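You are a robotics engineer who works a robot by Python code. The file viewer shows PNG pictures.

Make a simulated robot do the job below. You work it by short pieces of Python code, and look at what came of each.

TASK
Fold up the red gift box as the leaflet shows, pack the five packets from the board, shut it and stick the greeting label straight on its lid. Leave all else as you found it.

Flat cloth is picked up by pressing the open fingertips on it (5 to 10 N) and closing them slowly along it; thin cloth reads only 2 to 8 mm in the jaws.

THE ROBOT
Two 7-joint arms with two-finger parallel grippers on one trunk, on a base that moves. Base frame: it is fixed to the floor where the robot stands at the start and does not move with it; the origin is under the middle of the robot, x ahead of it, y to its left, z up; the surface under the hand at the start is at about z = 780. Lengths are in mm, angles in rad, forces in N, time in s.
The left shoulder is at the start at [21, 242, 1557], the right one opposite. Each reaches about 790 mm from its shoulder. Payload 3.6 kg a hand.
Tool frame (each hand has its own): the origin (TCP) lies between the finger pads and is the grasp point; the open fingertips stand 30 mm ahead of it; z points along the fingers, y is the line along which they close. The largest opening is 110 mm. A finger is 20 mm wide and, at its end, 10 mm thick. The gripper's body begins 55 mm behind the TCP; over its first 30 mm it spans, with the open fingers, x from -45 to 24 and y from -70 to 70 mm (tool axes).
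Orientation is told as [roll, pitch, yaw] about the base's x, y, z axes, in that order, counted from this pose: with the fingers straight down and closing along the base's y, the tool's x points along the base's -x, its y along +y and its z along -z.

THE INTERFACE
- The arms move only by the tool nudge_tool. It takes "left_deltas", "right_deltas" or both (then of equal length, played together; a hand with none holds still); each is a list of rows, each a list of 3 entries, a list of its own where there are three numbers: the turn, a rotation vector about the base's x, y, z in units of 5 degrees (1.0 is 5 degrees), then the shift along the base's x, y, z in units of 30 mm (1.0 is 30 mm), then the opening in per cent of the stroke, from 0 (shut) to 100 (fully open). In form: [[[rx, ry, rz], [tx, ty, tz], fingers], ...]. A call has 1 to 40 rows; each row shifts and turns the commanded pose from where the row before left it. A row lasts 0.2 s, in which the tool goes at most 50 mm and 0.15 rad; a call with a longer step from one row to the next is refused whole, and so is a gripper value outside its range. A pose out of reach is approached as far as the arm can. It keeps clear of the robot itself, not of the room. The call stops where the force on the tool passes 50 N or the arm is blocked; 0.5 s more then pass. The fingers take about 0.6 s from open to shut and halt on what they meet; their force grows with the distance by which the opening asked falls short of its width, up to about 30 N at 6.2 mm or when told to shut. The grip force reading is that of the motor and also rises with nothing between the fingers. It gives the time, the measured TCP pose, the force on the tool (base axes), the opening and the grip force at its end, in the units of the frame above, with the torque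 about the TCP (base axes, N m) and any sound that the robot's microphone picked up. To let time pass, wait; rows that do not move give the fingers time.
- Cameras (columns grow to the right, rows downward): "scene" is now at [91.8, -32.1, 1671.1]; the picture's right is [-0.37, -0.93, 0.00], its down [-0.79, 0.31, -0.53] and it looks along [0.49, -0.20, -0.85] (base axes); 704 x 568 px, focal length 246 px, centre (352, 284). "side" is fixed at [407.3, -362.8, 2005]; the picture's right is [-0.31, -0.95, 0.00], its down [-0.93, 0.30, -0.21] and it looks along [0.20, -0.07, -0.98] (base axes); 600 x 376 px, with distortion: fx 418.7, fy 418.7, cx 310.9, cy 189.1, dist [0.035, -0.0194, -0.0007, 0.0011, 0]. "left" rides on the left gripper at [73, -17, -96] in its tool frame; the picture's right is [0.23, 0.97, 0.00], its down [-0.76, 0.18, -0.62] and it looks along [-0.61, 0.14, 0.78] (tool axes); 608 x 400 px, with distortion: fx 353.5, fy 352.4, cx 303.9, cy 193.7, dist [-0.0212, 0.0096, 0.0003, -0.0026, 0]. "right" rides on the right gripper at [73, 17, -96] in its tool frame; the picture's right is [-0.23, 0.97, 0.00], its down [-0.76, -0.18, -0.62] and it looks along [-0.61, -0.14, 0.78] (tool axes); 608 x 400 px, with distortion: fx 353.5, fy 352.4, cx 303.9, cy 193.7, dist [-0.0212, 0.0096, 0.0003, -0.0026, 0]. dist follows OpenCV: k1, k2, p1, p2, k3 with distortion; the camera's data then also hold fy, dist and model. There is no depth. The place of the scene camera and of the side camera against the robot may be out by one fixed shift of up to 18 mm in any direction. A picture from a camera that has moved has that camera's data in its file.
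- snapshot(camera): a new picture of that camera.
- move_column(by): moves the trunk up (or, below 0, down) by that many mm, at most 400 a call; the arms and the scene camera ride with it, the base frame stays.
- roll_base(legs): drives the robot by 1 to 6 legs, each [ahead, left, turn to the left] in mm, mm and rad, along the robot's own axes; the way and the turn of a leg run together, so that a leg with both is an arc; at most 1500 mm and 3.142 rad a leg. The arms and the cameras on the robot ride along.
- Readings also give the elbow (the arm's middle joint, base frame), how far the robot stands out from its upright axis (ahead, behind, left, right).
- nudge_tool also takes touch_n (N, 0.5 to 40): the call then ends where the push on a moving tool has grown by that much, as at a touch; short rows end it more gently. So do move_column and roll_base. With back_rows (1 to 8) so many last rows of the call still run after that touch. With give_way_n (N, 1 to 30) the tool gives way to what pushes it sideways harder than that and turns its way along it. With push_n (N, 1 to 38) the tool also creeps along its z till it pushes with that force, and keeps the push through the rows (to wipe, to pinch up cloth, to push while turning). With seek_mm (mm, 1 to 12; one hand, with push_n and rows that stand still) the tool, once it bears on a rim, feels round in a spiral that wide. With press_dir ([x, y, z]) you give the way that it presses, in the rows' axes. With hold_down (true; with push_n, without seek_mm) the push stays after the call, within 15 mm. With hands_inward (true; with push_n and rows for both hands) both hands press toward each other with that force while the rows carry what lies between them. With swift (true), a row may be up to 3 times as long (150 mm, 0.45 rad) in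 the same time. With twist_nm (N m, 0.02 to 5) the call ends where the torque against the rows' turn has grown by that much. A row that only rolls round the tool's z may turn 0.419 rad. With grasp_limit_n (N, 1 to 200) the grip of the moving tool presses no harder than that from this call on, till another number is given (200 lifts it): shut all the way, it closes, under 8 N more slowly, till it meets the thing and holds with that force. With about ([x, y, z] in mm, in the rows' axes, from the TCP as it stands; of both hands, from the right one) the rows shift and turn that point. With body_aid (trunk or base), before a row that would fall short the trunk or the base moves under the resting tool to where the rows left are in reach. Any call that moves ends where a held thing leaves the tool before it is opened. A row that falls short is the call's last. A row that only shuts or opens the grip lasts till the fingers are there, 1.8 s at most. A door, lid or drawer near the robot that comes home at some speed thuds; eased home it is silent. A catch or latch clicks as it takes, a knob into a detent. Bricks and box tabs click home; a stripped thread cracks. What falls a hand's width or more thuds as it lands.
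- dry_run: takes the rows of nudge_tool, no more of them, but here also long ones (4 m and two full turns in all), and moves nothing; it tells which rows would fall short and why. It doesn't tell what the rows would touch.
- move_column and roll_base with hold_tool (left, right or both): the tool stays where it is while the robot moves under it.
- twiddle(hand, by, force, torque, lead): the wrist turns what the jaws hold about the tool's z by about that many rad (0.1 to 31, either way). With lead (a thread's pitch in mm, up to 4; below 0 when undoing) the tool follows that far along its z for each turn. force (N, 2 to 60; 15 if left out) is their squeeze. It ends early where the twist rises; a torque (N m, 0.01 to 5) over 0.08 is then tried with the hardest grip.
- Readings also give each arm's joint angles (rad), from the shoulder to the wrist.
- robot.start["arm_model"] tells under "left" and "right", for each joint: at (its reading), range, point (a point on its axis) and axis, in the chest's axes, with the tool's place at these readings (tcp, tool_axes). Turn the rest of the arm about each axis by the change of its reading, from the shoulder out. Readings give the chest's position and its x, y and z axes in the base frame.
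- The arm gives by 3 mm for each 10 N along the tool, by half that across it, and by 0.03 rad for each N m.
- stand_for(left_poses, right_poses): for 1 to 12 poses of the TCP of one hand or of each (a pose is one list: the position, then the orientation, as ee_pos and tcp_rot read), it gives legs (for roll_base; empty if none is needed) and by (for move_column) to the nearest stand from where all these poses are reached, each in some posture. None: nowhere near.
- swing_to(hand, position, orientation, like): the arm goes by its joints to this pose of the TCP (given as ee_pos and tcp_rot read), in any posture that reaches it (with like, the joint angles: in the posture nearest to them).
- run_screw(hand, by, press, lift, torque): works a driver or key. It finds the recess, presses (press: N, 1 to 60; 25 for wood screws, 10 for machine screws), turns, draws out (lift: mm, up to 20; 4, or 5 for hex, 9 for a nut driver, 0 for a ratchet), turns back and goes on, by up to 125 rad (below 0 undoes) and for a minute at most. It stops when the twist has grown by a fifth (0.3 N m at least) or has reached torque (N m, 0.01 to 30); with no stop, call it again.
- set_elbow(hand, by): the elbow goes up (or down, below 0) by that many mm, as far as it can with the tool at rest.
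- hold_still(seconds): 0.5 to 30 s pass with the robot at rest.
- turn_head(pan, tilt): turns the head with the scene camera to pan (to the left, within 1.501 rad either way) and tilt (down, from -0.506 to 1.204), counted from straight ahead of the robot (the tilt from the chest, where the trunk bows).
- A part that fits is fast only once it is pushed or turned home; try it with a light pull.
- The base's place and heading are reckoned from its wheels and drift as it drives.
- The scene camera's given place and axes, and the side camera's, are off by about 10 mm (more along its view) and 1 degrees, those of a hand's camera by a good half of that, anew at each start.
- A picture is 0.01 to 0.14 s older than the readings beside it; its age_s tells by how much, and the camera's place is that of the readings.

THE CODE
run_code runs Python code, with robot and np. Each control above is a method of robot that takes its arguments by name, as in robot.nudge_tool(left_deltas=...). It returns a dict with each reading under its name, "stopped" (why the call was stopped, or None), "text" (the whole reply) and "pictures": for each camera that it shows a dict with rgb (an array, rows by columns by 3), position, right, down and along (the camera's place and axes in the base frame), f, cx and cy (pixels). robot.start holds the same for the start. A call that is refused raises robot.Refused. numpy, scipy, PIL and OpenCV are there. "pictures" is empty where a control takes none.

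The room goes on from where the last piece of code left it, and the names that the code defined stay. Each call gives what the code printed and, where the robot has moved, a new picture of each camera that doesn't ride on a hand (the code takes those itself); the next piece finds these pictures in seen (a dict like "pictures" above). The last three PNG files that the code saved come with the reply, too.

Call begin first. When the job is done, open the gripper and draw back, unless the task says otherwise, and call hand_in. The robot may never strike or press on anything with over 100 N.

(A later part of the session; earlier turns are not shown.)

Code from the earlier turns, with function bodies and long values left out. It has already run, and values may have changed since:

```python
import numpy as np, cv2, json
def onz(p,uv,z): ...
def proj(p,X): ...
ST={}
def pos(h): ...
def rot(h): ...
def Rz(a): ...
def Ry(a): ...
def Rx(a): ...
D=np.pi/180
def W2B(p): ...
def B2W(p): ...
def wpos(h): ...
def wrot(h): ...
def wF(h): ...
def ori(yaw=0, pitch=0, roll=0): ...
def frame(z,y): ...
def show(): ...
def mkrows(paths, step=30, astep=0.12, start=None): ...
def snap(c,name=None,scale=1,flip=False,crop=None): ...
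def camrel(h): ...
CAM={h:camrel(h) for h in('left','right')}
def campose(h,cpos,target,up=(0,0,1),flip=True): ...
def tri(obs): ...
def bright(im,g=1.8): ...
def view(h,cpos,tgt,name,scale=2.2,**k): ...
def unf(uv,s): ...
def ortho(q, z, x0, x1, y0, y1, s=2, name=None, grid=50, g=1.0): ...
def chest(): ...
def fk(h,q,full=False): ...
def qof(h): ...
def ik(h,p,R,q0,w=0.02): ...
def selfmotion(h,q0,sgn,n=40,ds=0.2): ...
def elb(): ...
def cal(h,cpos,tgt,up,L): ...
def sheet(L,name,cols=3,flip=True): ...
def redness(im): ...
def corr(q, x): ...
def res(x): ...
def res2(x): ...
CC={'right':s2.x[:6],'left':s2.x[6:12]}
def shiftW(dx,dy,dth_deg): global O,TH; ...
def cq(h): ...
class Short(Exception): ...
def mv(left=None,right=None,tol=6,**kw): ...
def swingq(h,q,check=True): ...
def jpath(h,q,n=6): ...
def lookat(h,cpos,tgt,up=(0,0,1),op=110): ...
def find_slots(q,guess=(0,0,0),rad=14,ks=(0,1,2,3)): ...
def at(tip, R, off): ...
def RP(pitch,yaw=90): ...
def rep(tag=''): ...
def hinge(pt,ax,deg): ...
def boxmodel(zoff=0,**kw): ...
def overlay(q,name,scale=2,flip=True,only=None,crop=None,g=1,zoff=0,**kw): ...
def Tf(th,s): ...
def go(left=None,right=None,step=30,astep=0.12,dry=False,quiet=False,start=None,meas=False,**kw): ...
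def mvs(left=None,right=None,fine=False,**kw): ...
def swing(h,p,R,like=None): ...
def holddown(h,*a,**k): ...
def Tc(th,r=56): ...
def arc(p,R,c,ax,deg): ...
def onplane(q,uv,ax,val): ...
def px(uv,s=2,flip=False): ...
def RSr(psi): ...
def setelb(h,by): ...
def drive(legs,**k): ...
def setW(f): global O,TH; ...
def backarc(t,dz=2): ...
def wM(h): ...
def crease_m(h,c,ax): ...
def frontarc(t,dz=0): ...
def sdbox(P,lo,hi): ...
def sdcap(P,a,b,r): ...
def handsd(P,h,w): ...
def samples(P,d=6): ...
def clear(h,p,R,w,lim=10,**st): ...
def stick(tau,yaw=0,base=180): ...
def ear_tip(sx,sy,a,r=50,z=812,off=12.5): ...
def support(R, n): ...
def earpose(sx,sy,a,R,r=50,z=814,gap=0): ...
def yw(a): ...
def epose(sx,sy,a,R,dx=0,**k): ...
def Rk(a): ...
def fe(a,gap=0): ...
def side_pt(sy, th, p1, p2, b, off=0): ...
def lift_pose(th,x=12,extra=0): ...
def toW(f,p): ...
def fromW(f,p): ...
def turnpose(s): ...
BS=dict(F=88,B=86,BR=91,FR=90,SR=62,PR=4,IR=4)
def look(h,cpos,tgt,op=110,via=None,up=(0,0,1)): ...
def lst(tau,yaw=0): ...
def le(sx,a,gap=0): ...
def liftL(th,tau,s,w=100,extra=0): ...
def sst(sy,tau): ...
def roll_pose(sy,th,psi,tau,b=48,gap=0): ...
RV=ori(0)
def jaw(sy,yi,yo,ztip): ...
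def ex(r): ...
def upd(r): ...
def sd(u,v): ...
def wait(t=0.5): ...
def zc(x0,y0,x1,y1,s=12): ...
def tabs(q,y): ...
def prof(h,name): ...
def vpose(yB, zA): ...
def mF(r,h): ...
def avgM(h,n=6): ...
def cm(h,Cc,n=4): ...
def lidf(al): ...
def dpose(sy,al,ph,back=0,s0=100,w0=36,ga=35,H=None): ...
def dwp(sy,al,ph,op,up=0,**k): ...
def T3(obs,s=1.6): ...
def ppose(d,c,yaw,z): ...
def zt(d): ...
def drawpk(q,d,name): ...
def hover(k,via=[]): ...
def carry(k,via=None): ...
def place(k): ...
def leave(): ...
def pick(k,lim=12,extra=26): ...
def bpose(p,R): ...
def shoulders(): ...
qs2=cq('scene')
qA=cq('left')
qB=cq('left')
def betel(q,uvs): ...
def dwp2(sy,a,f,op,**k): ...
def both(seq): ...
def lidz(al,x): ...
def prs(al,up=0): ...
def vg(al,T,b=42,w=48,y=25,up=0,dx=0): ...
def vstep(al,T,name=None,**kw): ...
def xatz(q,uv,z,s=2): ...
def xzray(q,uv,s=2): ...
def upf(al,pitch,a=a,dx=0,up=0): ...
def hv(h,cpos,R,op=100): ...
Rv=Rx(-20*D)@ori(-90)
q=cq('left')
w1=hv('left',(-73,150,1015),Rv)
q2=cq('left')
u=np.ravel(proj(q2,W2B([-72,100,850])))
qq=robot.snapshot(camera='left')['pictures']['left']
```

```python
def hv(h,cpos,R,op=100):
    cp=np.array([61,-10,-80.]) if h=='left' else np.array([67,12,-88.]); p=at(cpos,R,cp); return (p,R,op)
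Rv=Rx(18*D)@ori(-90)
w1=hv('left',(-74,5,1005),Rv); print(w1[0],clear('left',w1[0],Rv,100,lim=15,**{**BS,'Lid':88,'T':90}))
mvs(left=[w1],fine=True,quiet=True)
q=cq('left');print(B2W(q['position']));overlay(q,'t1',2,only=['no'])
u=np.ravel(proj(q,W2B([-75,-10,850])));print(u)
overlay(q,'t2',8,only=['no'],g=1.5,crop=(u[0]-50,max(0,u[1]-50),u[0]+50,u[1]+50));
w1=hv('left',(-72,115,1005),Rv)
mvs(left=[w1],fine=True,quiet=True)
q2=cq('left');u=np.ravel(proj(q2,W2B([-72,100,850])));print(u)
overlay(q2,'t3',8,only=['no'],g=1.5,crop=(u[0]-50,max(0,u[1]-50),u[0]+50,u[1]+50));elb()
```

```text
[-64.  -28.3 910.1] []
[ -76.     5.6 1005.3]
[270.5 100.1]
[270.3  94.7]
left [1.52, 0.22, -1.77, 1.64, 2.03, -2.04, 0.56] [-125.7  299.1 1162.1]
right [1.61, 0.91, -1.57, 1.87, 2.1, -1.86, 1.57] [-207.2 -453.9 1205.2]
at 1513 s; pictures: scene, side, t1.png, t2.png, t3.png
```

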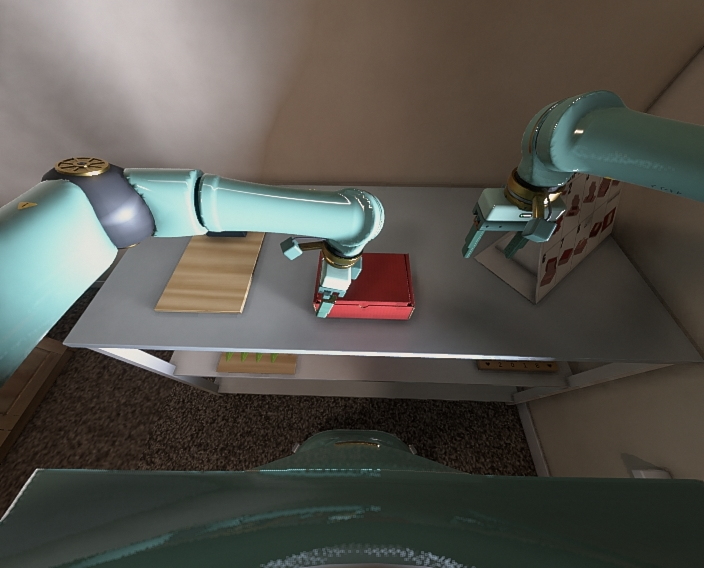

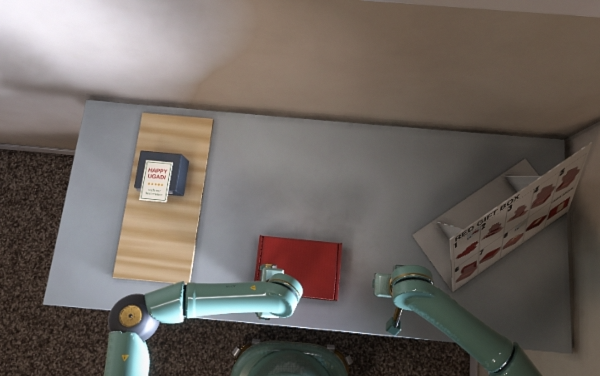

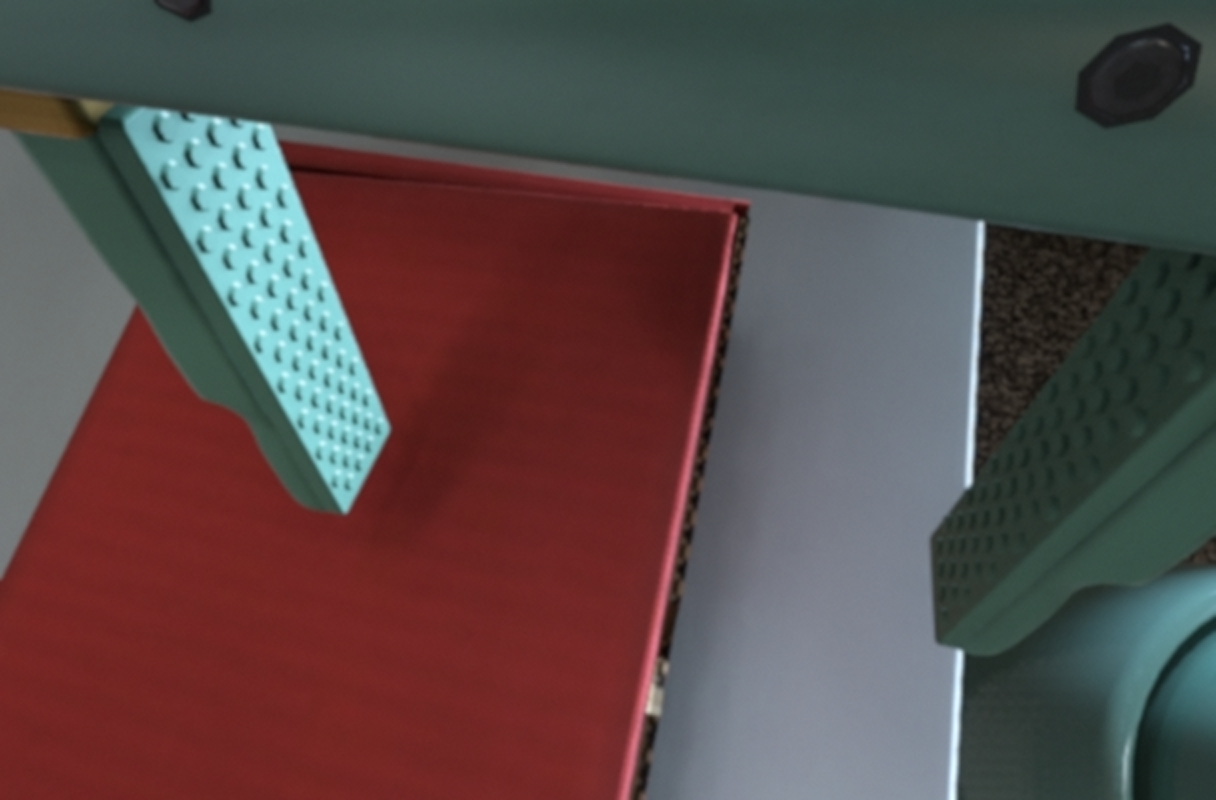

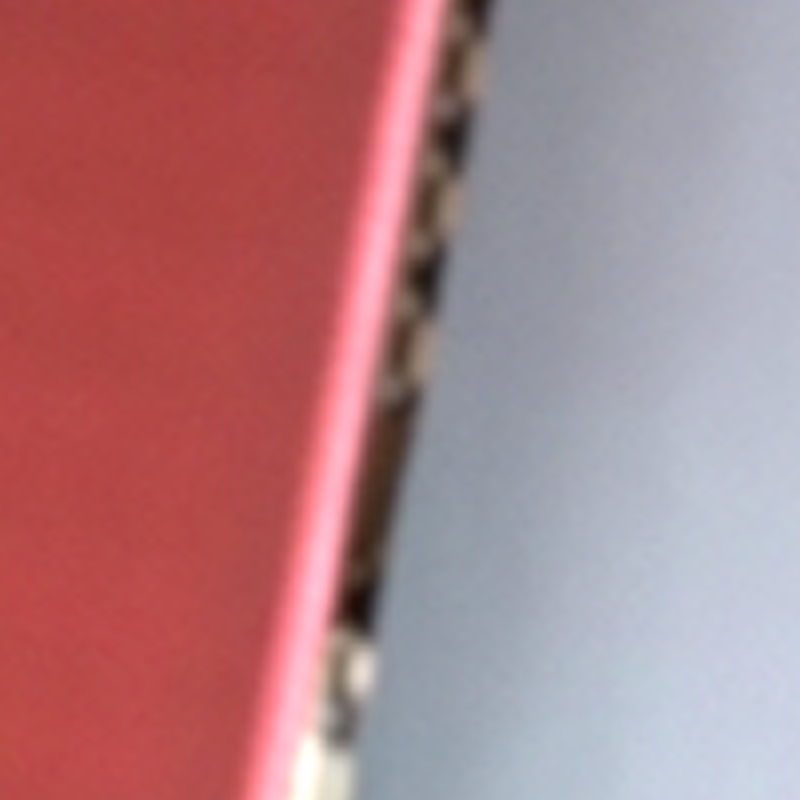

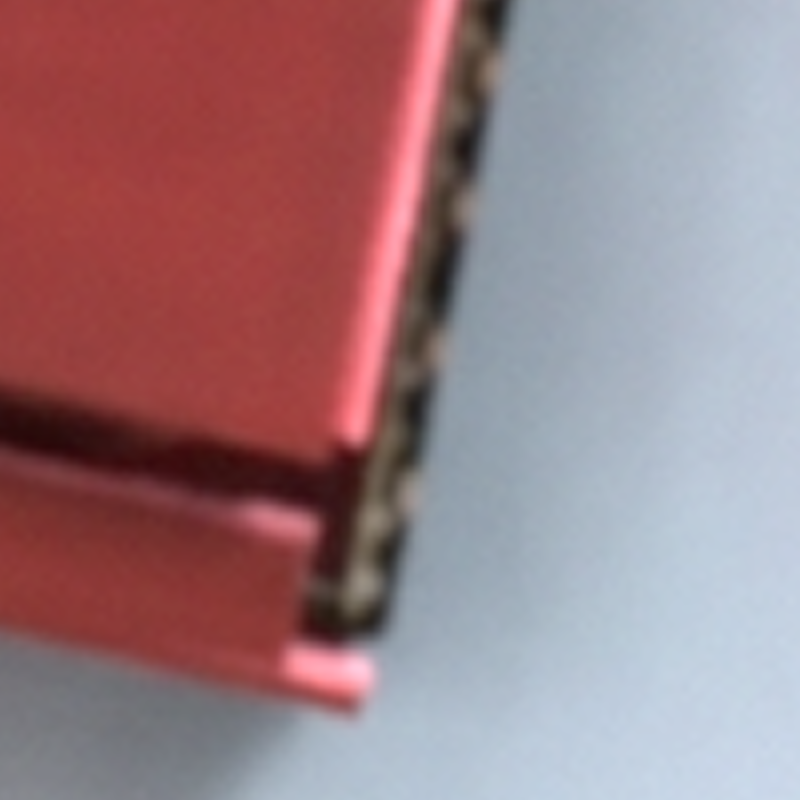

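```python
LV=(np.array([-45,215,895.]),Rx(-60*D)@ori(-90),100)
mvs(left=[(np.array([-60,150,960.]),Rx(-10*D)@ori(-90),100),LV],quiet=True)
mvs(right=[(np.array([-55,-60,960.]),RV,0),(np.array([-58,-10,897.]),RV,0)],fine=True,quiet=True)
q=cq('left');overlay(q,'t1',2,only=['no'])
for z in(894,892,890.5,889,887.5,886,884.5):
    mvs(right=[(np.array([-58,-10,z]),RV,0)],step=2,quiet=True);r=wait(.5);F=mF(r,'right');print(z,wpos('right').round(1),F)
    if F[2]>16: break
q=cq('left');overlay(q,'t2',2,only=['no'])
```

```text
894 [-56.7 -11.2 893.3] [-0.1 -0.  -0. ]
892 [-57.   -9.5 891.4] [-0.1  0.1  0.9]
890.5 [-57.   -9.5 891.3] [ 0.9 -0.4  3.7]
889 [-56.9  -9.4 891.1] [-0.9 -1.1  5.7]
887.5 [-56.9  -9.4 890.9] [-1.2 -1.9 10.3]
886 [-57.7 -10.1 891.4] [-1.8 -2.4 13. ]
884.5 [-57.7 -10.1 891.3] [-1.7 -2.7 15.8]
at 1530 s; pictures: scene, side, t1.png, t2.png
```

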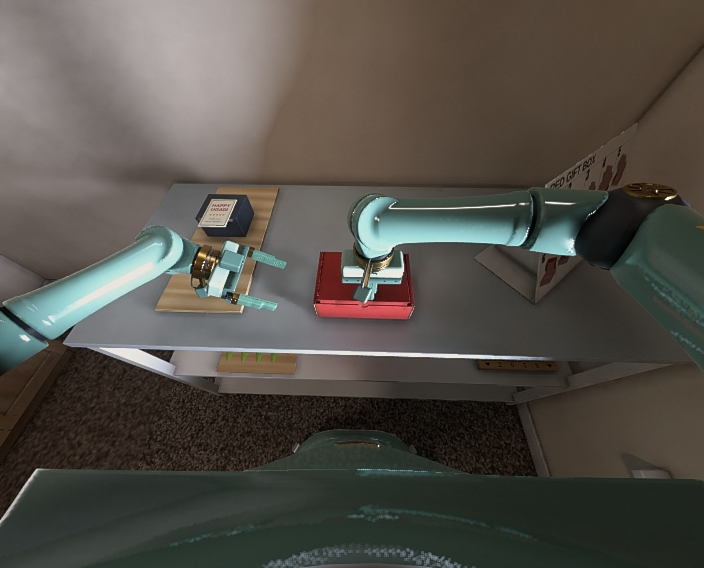

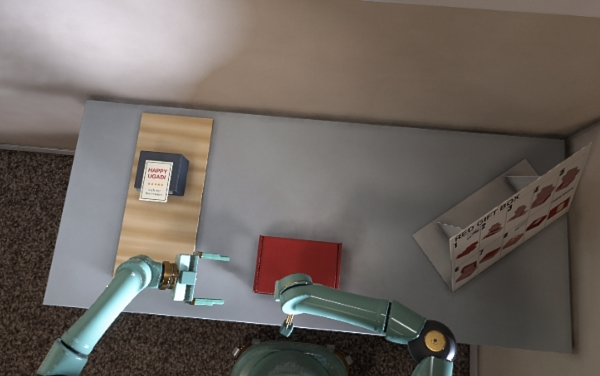

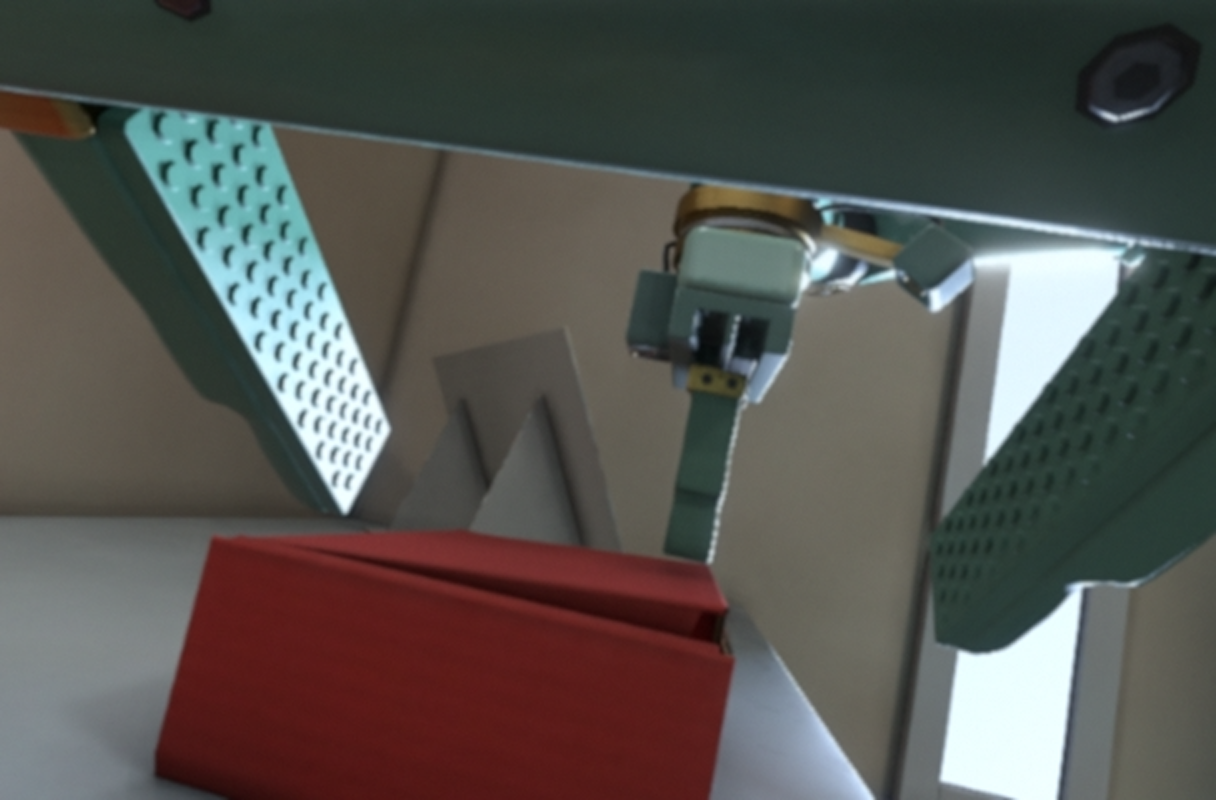

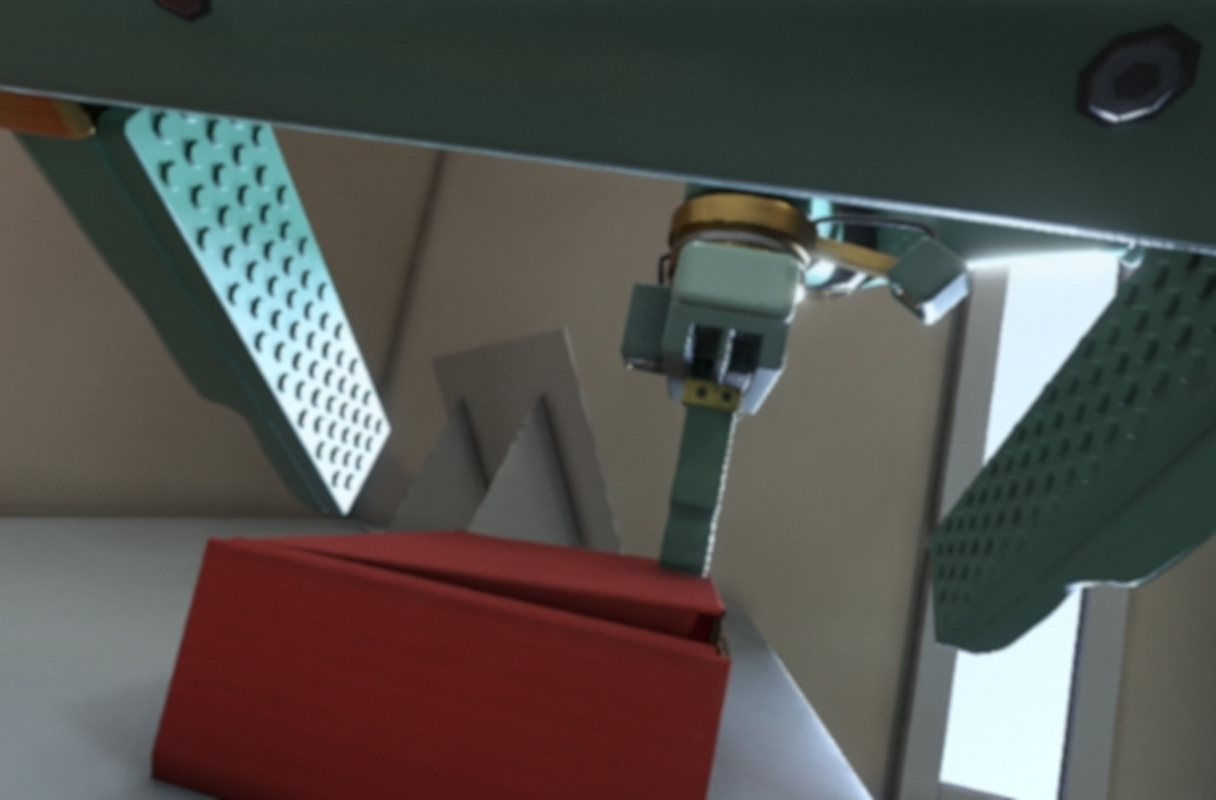

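```python
mvs(right=[(np.array([-58,-10,900.]),RV,0),(np.array([-58,-20,950.]),RV,0),(np.array([-30,-200,1000.]),RV,0)],quiet=True)
VP=[]
def shot(name,cpos,ang,tgt,h='left',half=45,g=1.6,op=100):
    R=Rx(ang*D)@ori(-90) if h=='left' else Rx(-ang*D)@ori(90)
    w=hv(h,cpos,R,op); c=clear(h,w[0],R,op,lim=10,**{**BS,'Lid':88,'T':90,'x':4})
    if c: raise Short(str(c))
    mvs(**{h:[w]},fine=True,quiet=True)
    q=cq(h);VP.append(q);u=np.ravel(proj(q,W2B(tgt)));print(B2W(q['position']).round(1),u.round(0))
    x0=int(max(0,u[0]-half));y0=int(max(0,u[1]-half));q['crop']=(x0,y0,x0+2*half,y0+2*half)
    overlay(q,name,9,only=['no'],g=g,crop=q['crop']);return q
qa=shot('t1',(-69,255,905),-45,(-70,105,850))
qb=shot('t2',(-69,180,985),-5,(-70,100,850),g=2.2)
overlay(qa,'t3',2,only=['no'],g=1.3);
```

```text
[-70.8 254.9 906.6] [273. 102.]
[-70.  179.1 984.1] [268. 109.]
at 1539 s; pictures: scene, side, t1.png, t2.png, t3.png
```

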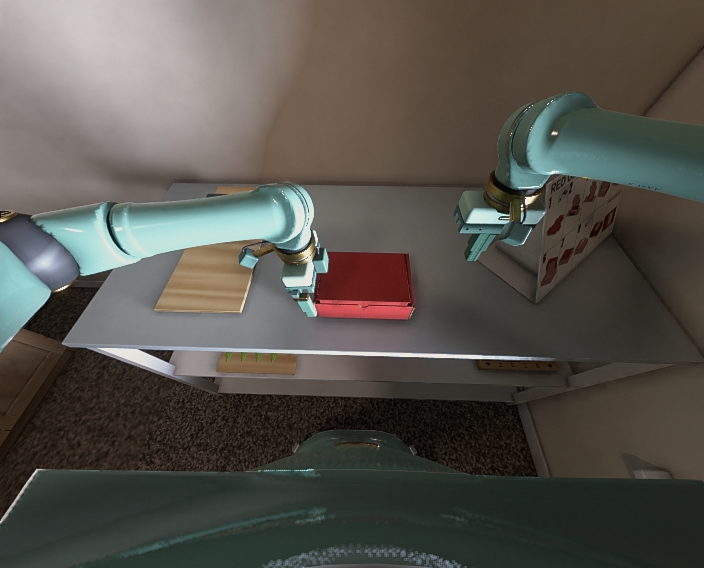

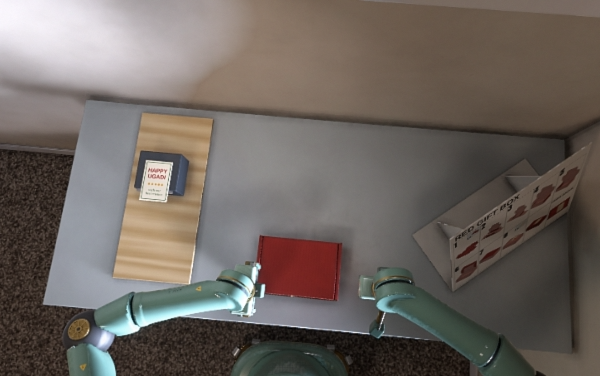

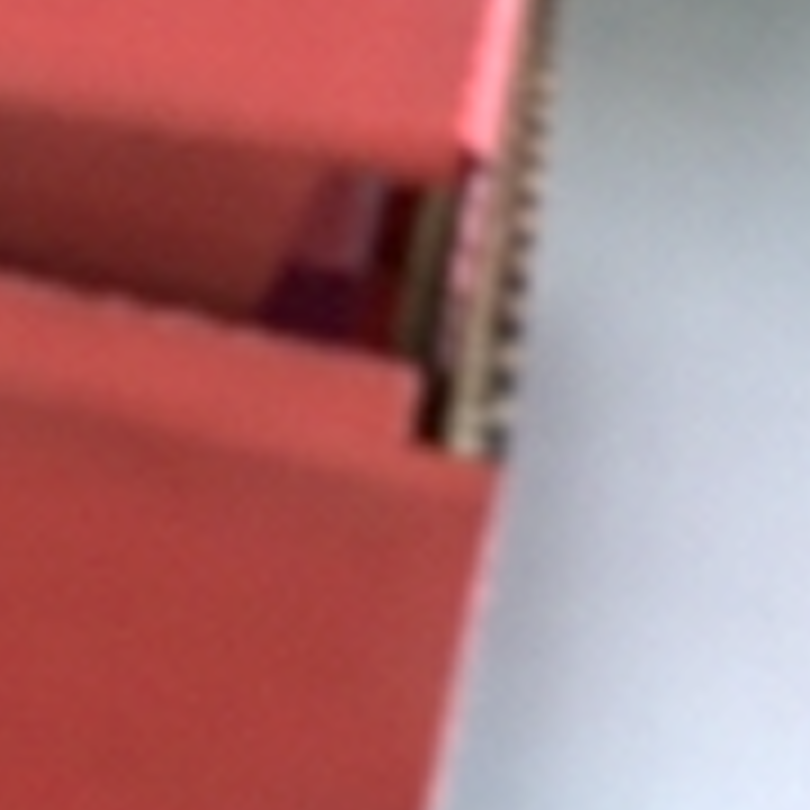

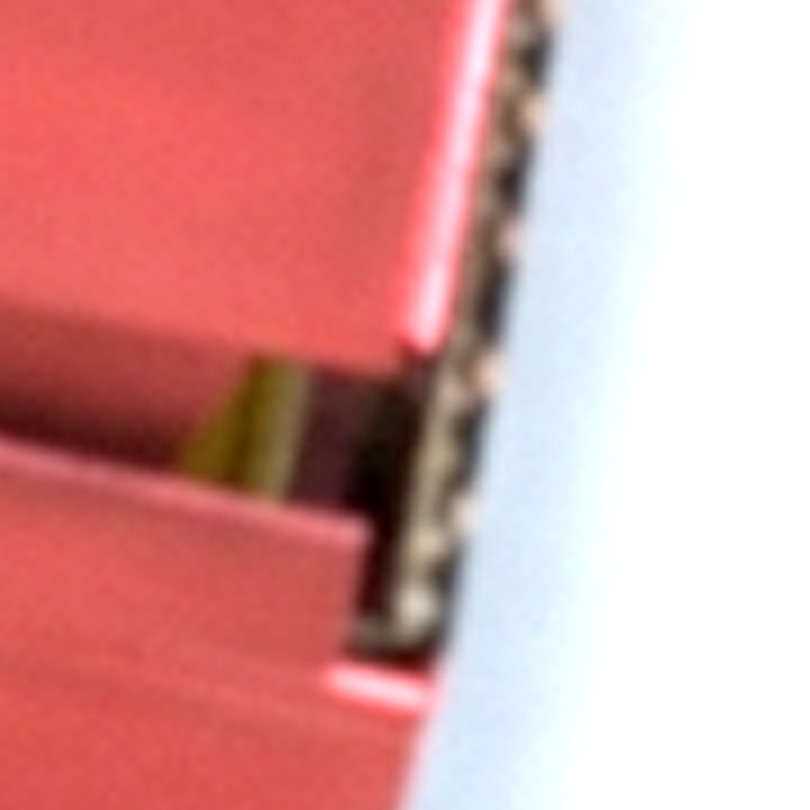

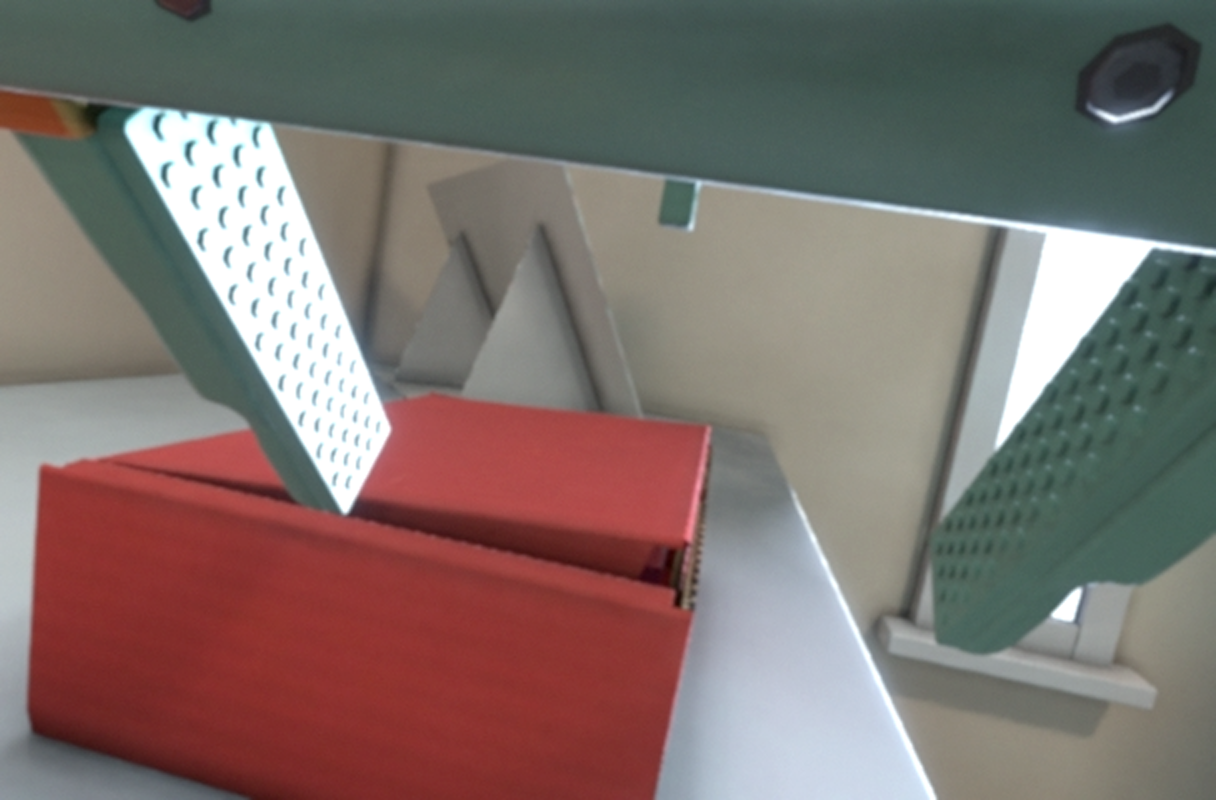

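```python
qa=shot('t1',(-61,240,930),-38,(-66,105,855),g=2.2,half=35)
qb=shot('t2',(-61,230,942),-33,(-66,105,855),g=2.2,half=35)
qc=shot('t3',(-61,245,922),-40,(-66,105,855),g=2.2,half=35)
```

```text
[-61.6 237.9 932.1] [262.  83.]
[-61.2 229.4 939.2] [262.  88.]
[-62.3 246.9 922.9] [260.  98.]
at 1546 s; pictures: scene, side, t1.png, t2.png, t3.png
```

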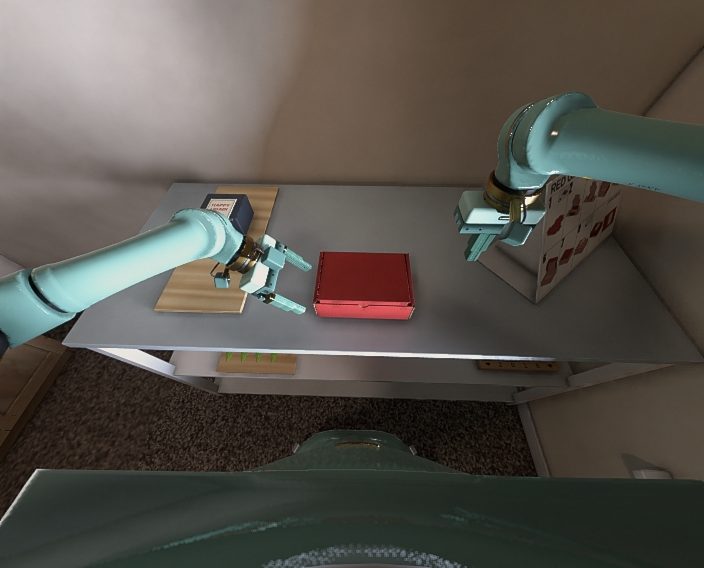

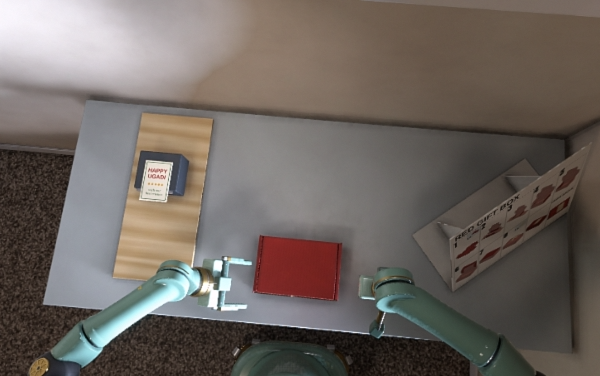

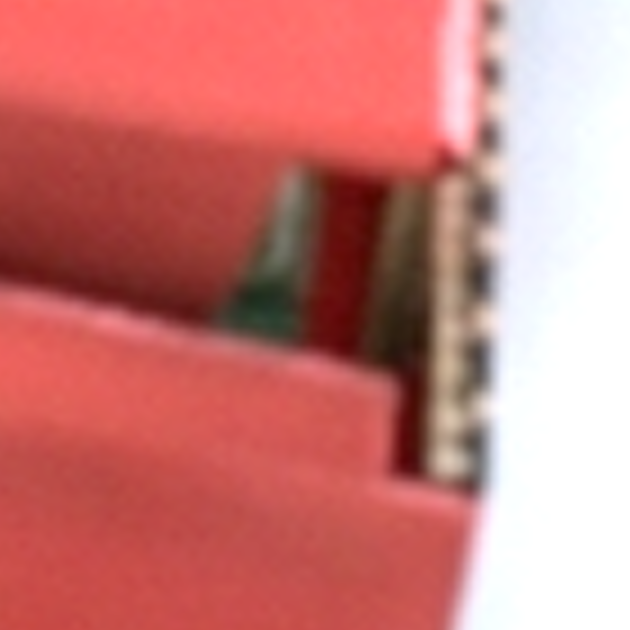

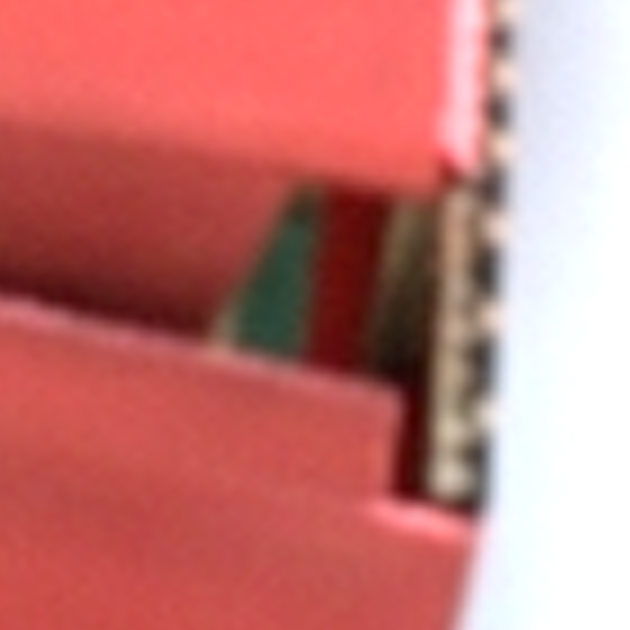

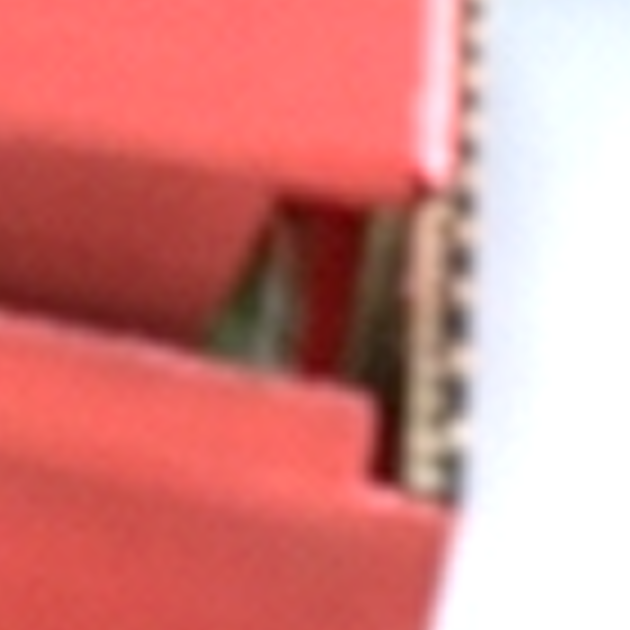

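```python
qa=shot('t1',(-69,240,930),-38,(-66,105,855),g=2.2,half=35)
qb=shot('t2',(-66,240,930),-38,(-66,105,855),g=2.2,half=35)
qc=shot('t3',(-73,240,930),-38,(-66,105,855),g=2.2,half=35)
```

```text
[-70.4 238.7 931.6] [282.  91.]
[-67.6 239.2 931.5] [274.  90.]
[-73.3 239.  932.6] [290.  89.]
at 1553 s; pictures: scene, side, t1.png, t2.png, t3.png
```

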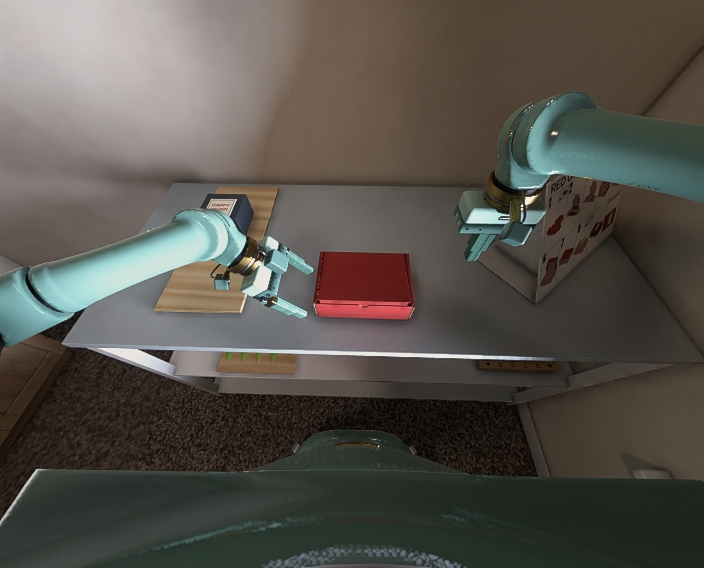

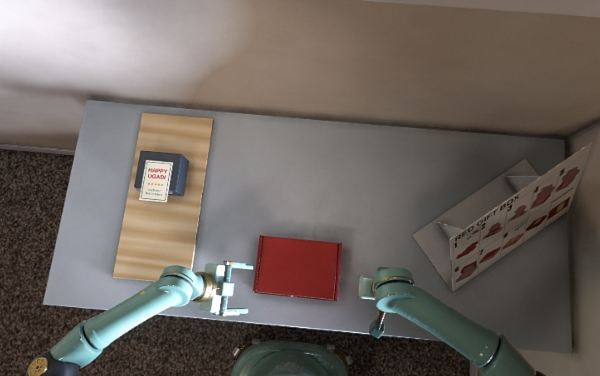

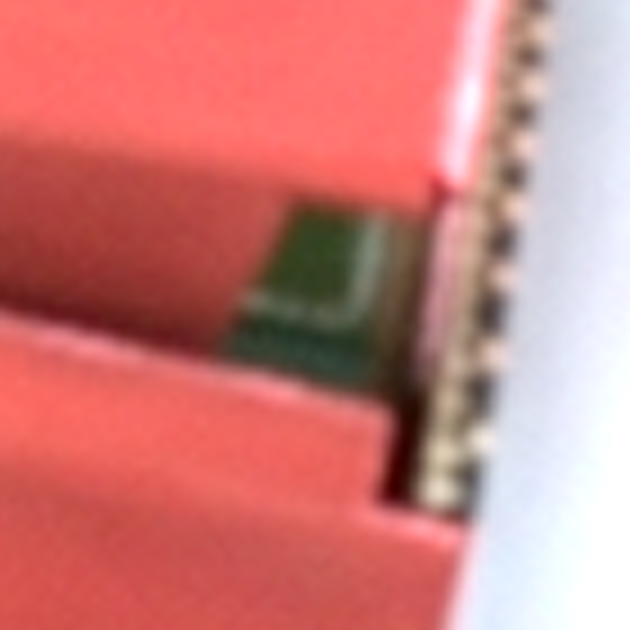

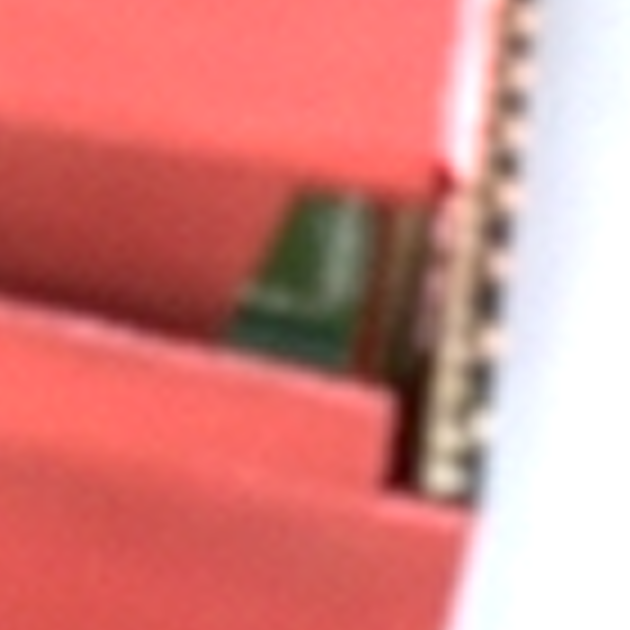

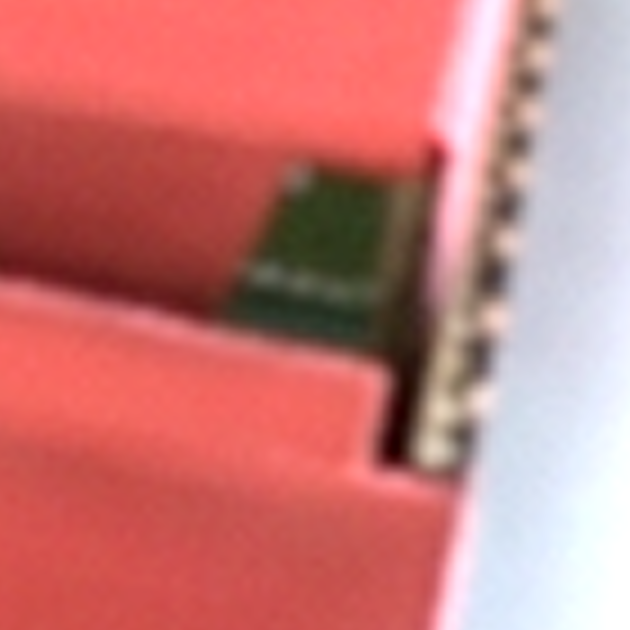

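```python
mvs(left=[(np.array([-90,260,960.]),Rx(-38*D)@ori(-90),100)],right=[(np.array([-30,-150,1000.]),RV,70)],quiet=True)
drive([[80,0,0]]); show(); print(shoulders()); elb()
go(right=[(np.array([163,0,950.]),RV,70),(np.array([163,0,824.]),RV,70),(np.array([63,0,824.]),RV,70)],dry=True)
```

```text
stopped None base [-409.7    9.8    0. ] 1.0451636044269224 [509.0, 315.0, 599.0, 485.0]
l [-14.5 263.4 961. ] rpy [  0.5 -38.2 -90.3] F [-0.8  0.2 -0.5] M [0.02, -0.01, 0.03] op 99.5 gf 0.1
r [  45.9 -148.8  999.4] rpy [-0.1 -0.2  0. ] F [-0.4  0.5  0.5] M [-0.01, -0.01, -0.02] op 70.2 gf 0.1
stopped None t 1556.3
[array([-355.5,  254.8, 1218.3]), array([-347.6, -228.5, 1218.4])]
left [0.98, 1.23, -1.09, 1.98, 2.21, -1.28, -0.7] [-249.7  545.8 1143.8]
right [1.65, 0.71, -1.61, 1.89, 2.1, -1.84, 1.78] [ -88.1 -406.9 1205.9]
16 every row is in reach
at 1556 s; pictures: scene, side
```

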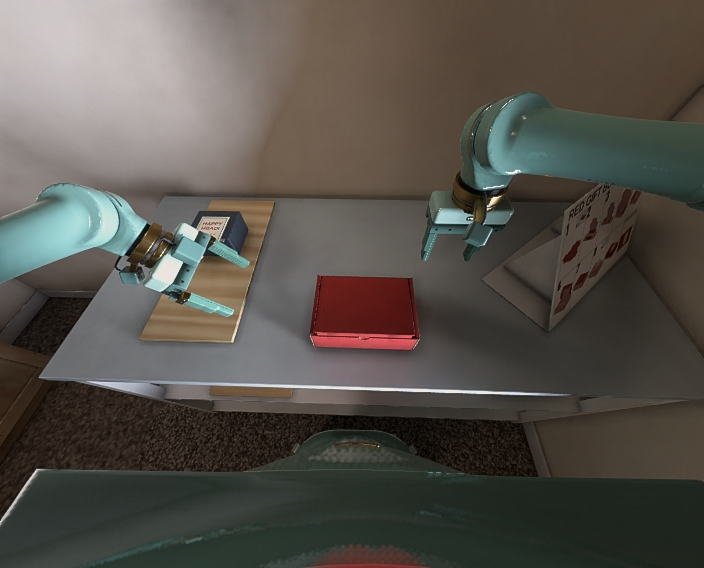

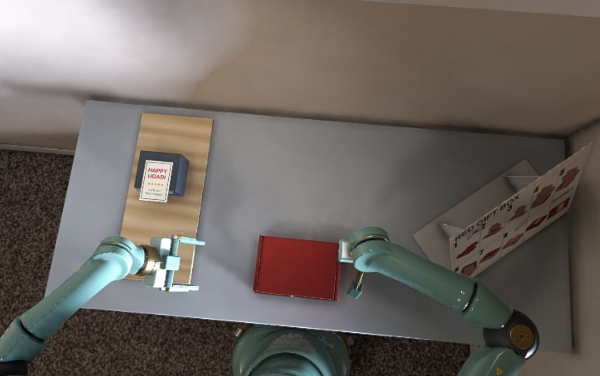

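```python
mvs(right=[(np.array([163,3,950.]),RV,70)],quiet=True)
t0=ST['time'] if 'time' in ST else None
r=go(right=[(np.array([64,3,950.]),RV,70)],step=49.6); print(r['text'][:300])
mvs(right=[(np.array([163,3,950.]),RV,70),(np.array([163,3,830.]),RV,70)],fine=True)
overlay(cq('right'),'t1',2,only=['B','Lid'],**{**BS,'Lid':86,'B':90,'x':5});elb()
```

```text
l [-14.  263.6 960.5] rpy [  0.3 -38.2 -90.2] F [-0.7  0.   0.1] M [0.01, -0.01, 0.01] op 99.5 gf 0.1
r [ 65.3   3.  953.4] rpy [-0.1 -0.2  0. ] F [ 0.  -0.1  0.1] M [-0.02, 0.03, 0.0] op 70.2 gf 0.0
stopped None t 1560.3
clock: 1560.3
left_ee_pos: [535.1, -95.5, 960.5]
left_tcp_rot: [0.005, -0.667, -1.988]
left_force: [-0.6, 0.3, 0.1]
left_moment: [0.01, -0.01, 0.01]
left_opening: 99.5
left_grip_force: 0.1
left_joint angles: [0.977, 1.234, -1.086, 1.983, 2.213, -1.279, -0.695]
left_elbow: [432.6, 257.5, 1143.8]
righ
l [-14.  263.6 960.5] rpy [  0.3 -38.2 -90.2] F [0.3 0.9 0. ] M [0.02, 0.02, -0.01] op 99.5 gf 0.1
r [163.4   2.9 828.2] rpy [-0.1  0.   0.1] F [-1.1  0.6 -0.7] M [-0.04, 0.03, 0.02] op 70.2 gf 0.0
stopped None t 1563.8
left [0.98, 1.23, -1.09, 1.98, 2.21, -1.28, -0.7] [-249.7  545.8 1143.8]
right [1.32, -0.13, -1.56, 0.54, 1.77, -1.53, 1.16] [ -62.9 -155.9 1106.9]
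at 1564 s; pictures: scene, side, t1.png
```

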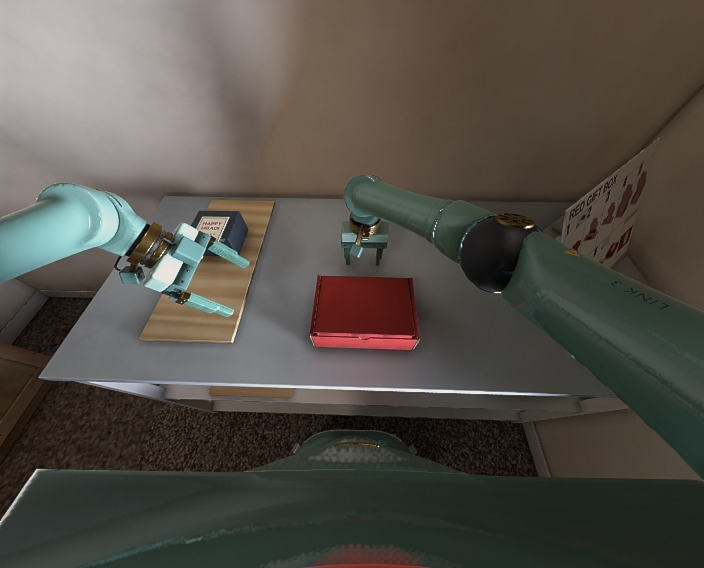

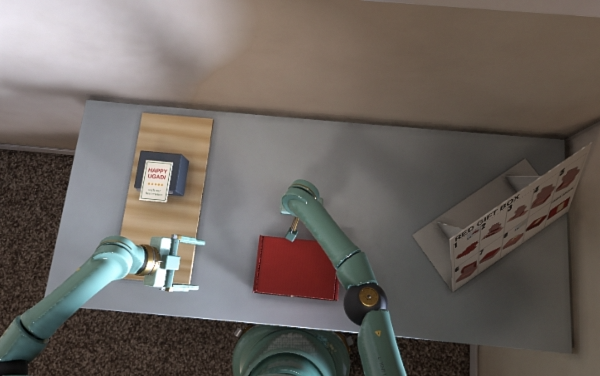

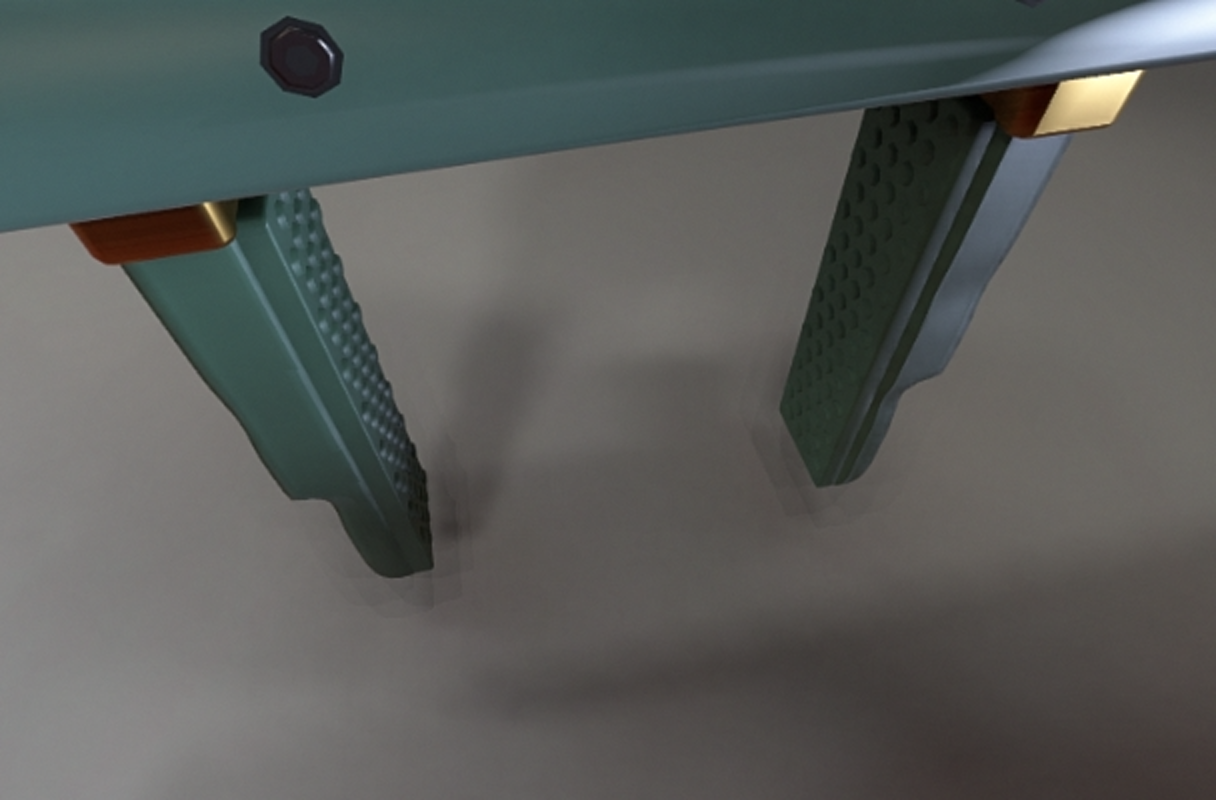

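```python
Rt=ori(0,4)
mvs(right=[(np.array([147,3,830.]),Rt,70)],quiet=True);elb()
r=go(right=[(np.array([97.6,3,830.]),Rt,70),(np.array([58,3,830.]),Rt,70)],step=49.6)
wait(.5)
mvs(right=[(np.array([75,3,832.]),Rt,70),(np.array([80,0,930.]),RV,70),(np.array([20,-150,990.]),RV,70)],quiet=True)
qd=cq('side')
```

```text
left [0.98, 1.23, -1.09, 1.98, 2.21, -1.28, -0.7] [-249.7  545.8 1143.8]
right [1.31, -0.1, -1.54, 0.59, 1.82, -1.61, 1.21] [ -63.6 -162.3 1103.8]
l [-14.2 263.5 960.6] rpy [  0.3 -38.2 -90.2] F [-0.7 -0.5  0.5] M [-0.01, 0.06, 0.02] op 99.5 gf 0.1
r [ 59.2   3.2 828.2] rpy [-0.2  3.6  0.1] F [ 0.4 -0.   1.5] M [0.05, -0.07, -0.04] op 70.2 gf 0.1
stopped None t 1565.8
at 1570 s; pictures: scene, side
```

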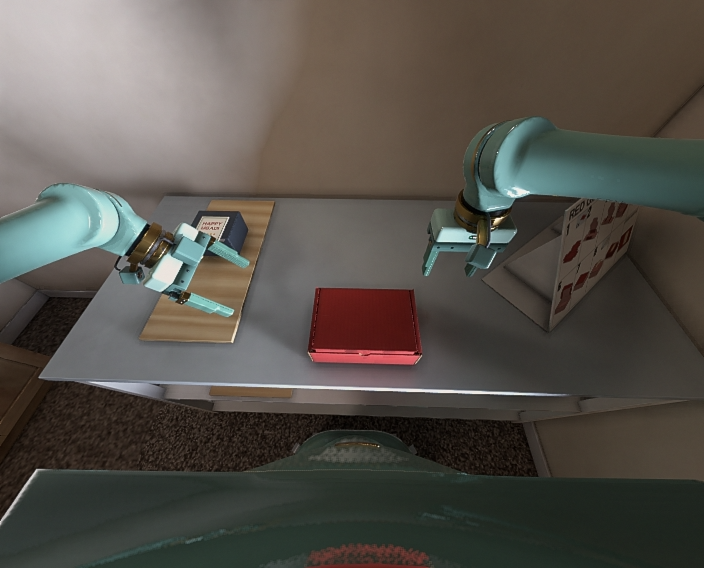

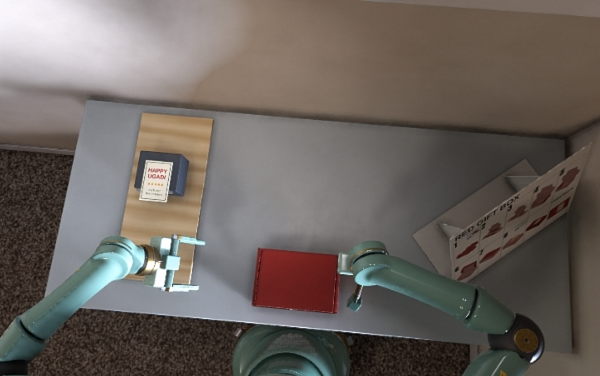

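```python
drive([[-76,0,0]])
BX=-31
def shot(name,cpos,ang,tgt,h='left',half=45,g=1.6,op=100):
    R=Rx(ang*D)@ori(-90) if h=='left' else Rx(-ang*D)@ori(90)
    w=hv(h,cpos,R,op); c=clear(h,w[0],R,op,lim=10,**{**BS,'Lid':88,'T':90,'x':BX})
    if c: raise Short(str(c))
    mvs(**{h:[w]},fine=True,quiet=True)
    q=cq(h);VP.append(q);u=np.ravel(proj(q,W2B(tgt)));print(B2W(q['position']).round(1),u.round(0))
    x0=int(max(0,u[0]-half));y0=int(max(0,u[1]-half));q['crop']=(x0,y0,x0+2*half,y0+2*half)
    overlay(q,name,9,only=['no'],g=g,crop=q['crop']);return q
qa=shot('t1',(-103,240,930),-38,(-102,105,855),g=2.2,half=35)
overlay(qa,'t2',2,only=['F','SL','Lid'],**{**BS,'Lid':86,'B':90,'x':BX});
```

```text
stopped None base [-491.7   10.2    0. ] 0.98786782491384 [481.0, 299.0, 599.0, 496.0]
[-103.9  241.6  931.2] [276.  95.]
at 1575 s; pictures: scene, side, t1.png, t2.png
```

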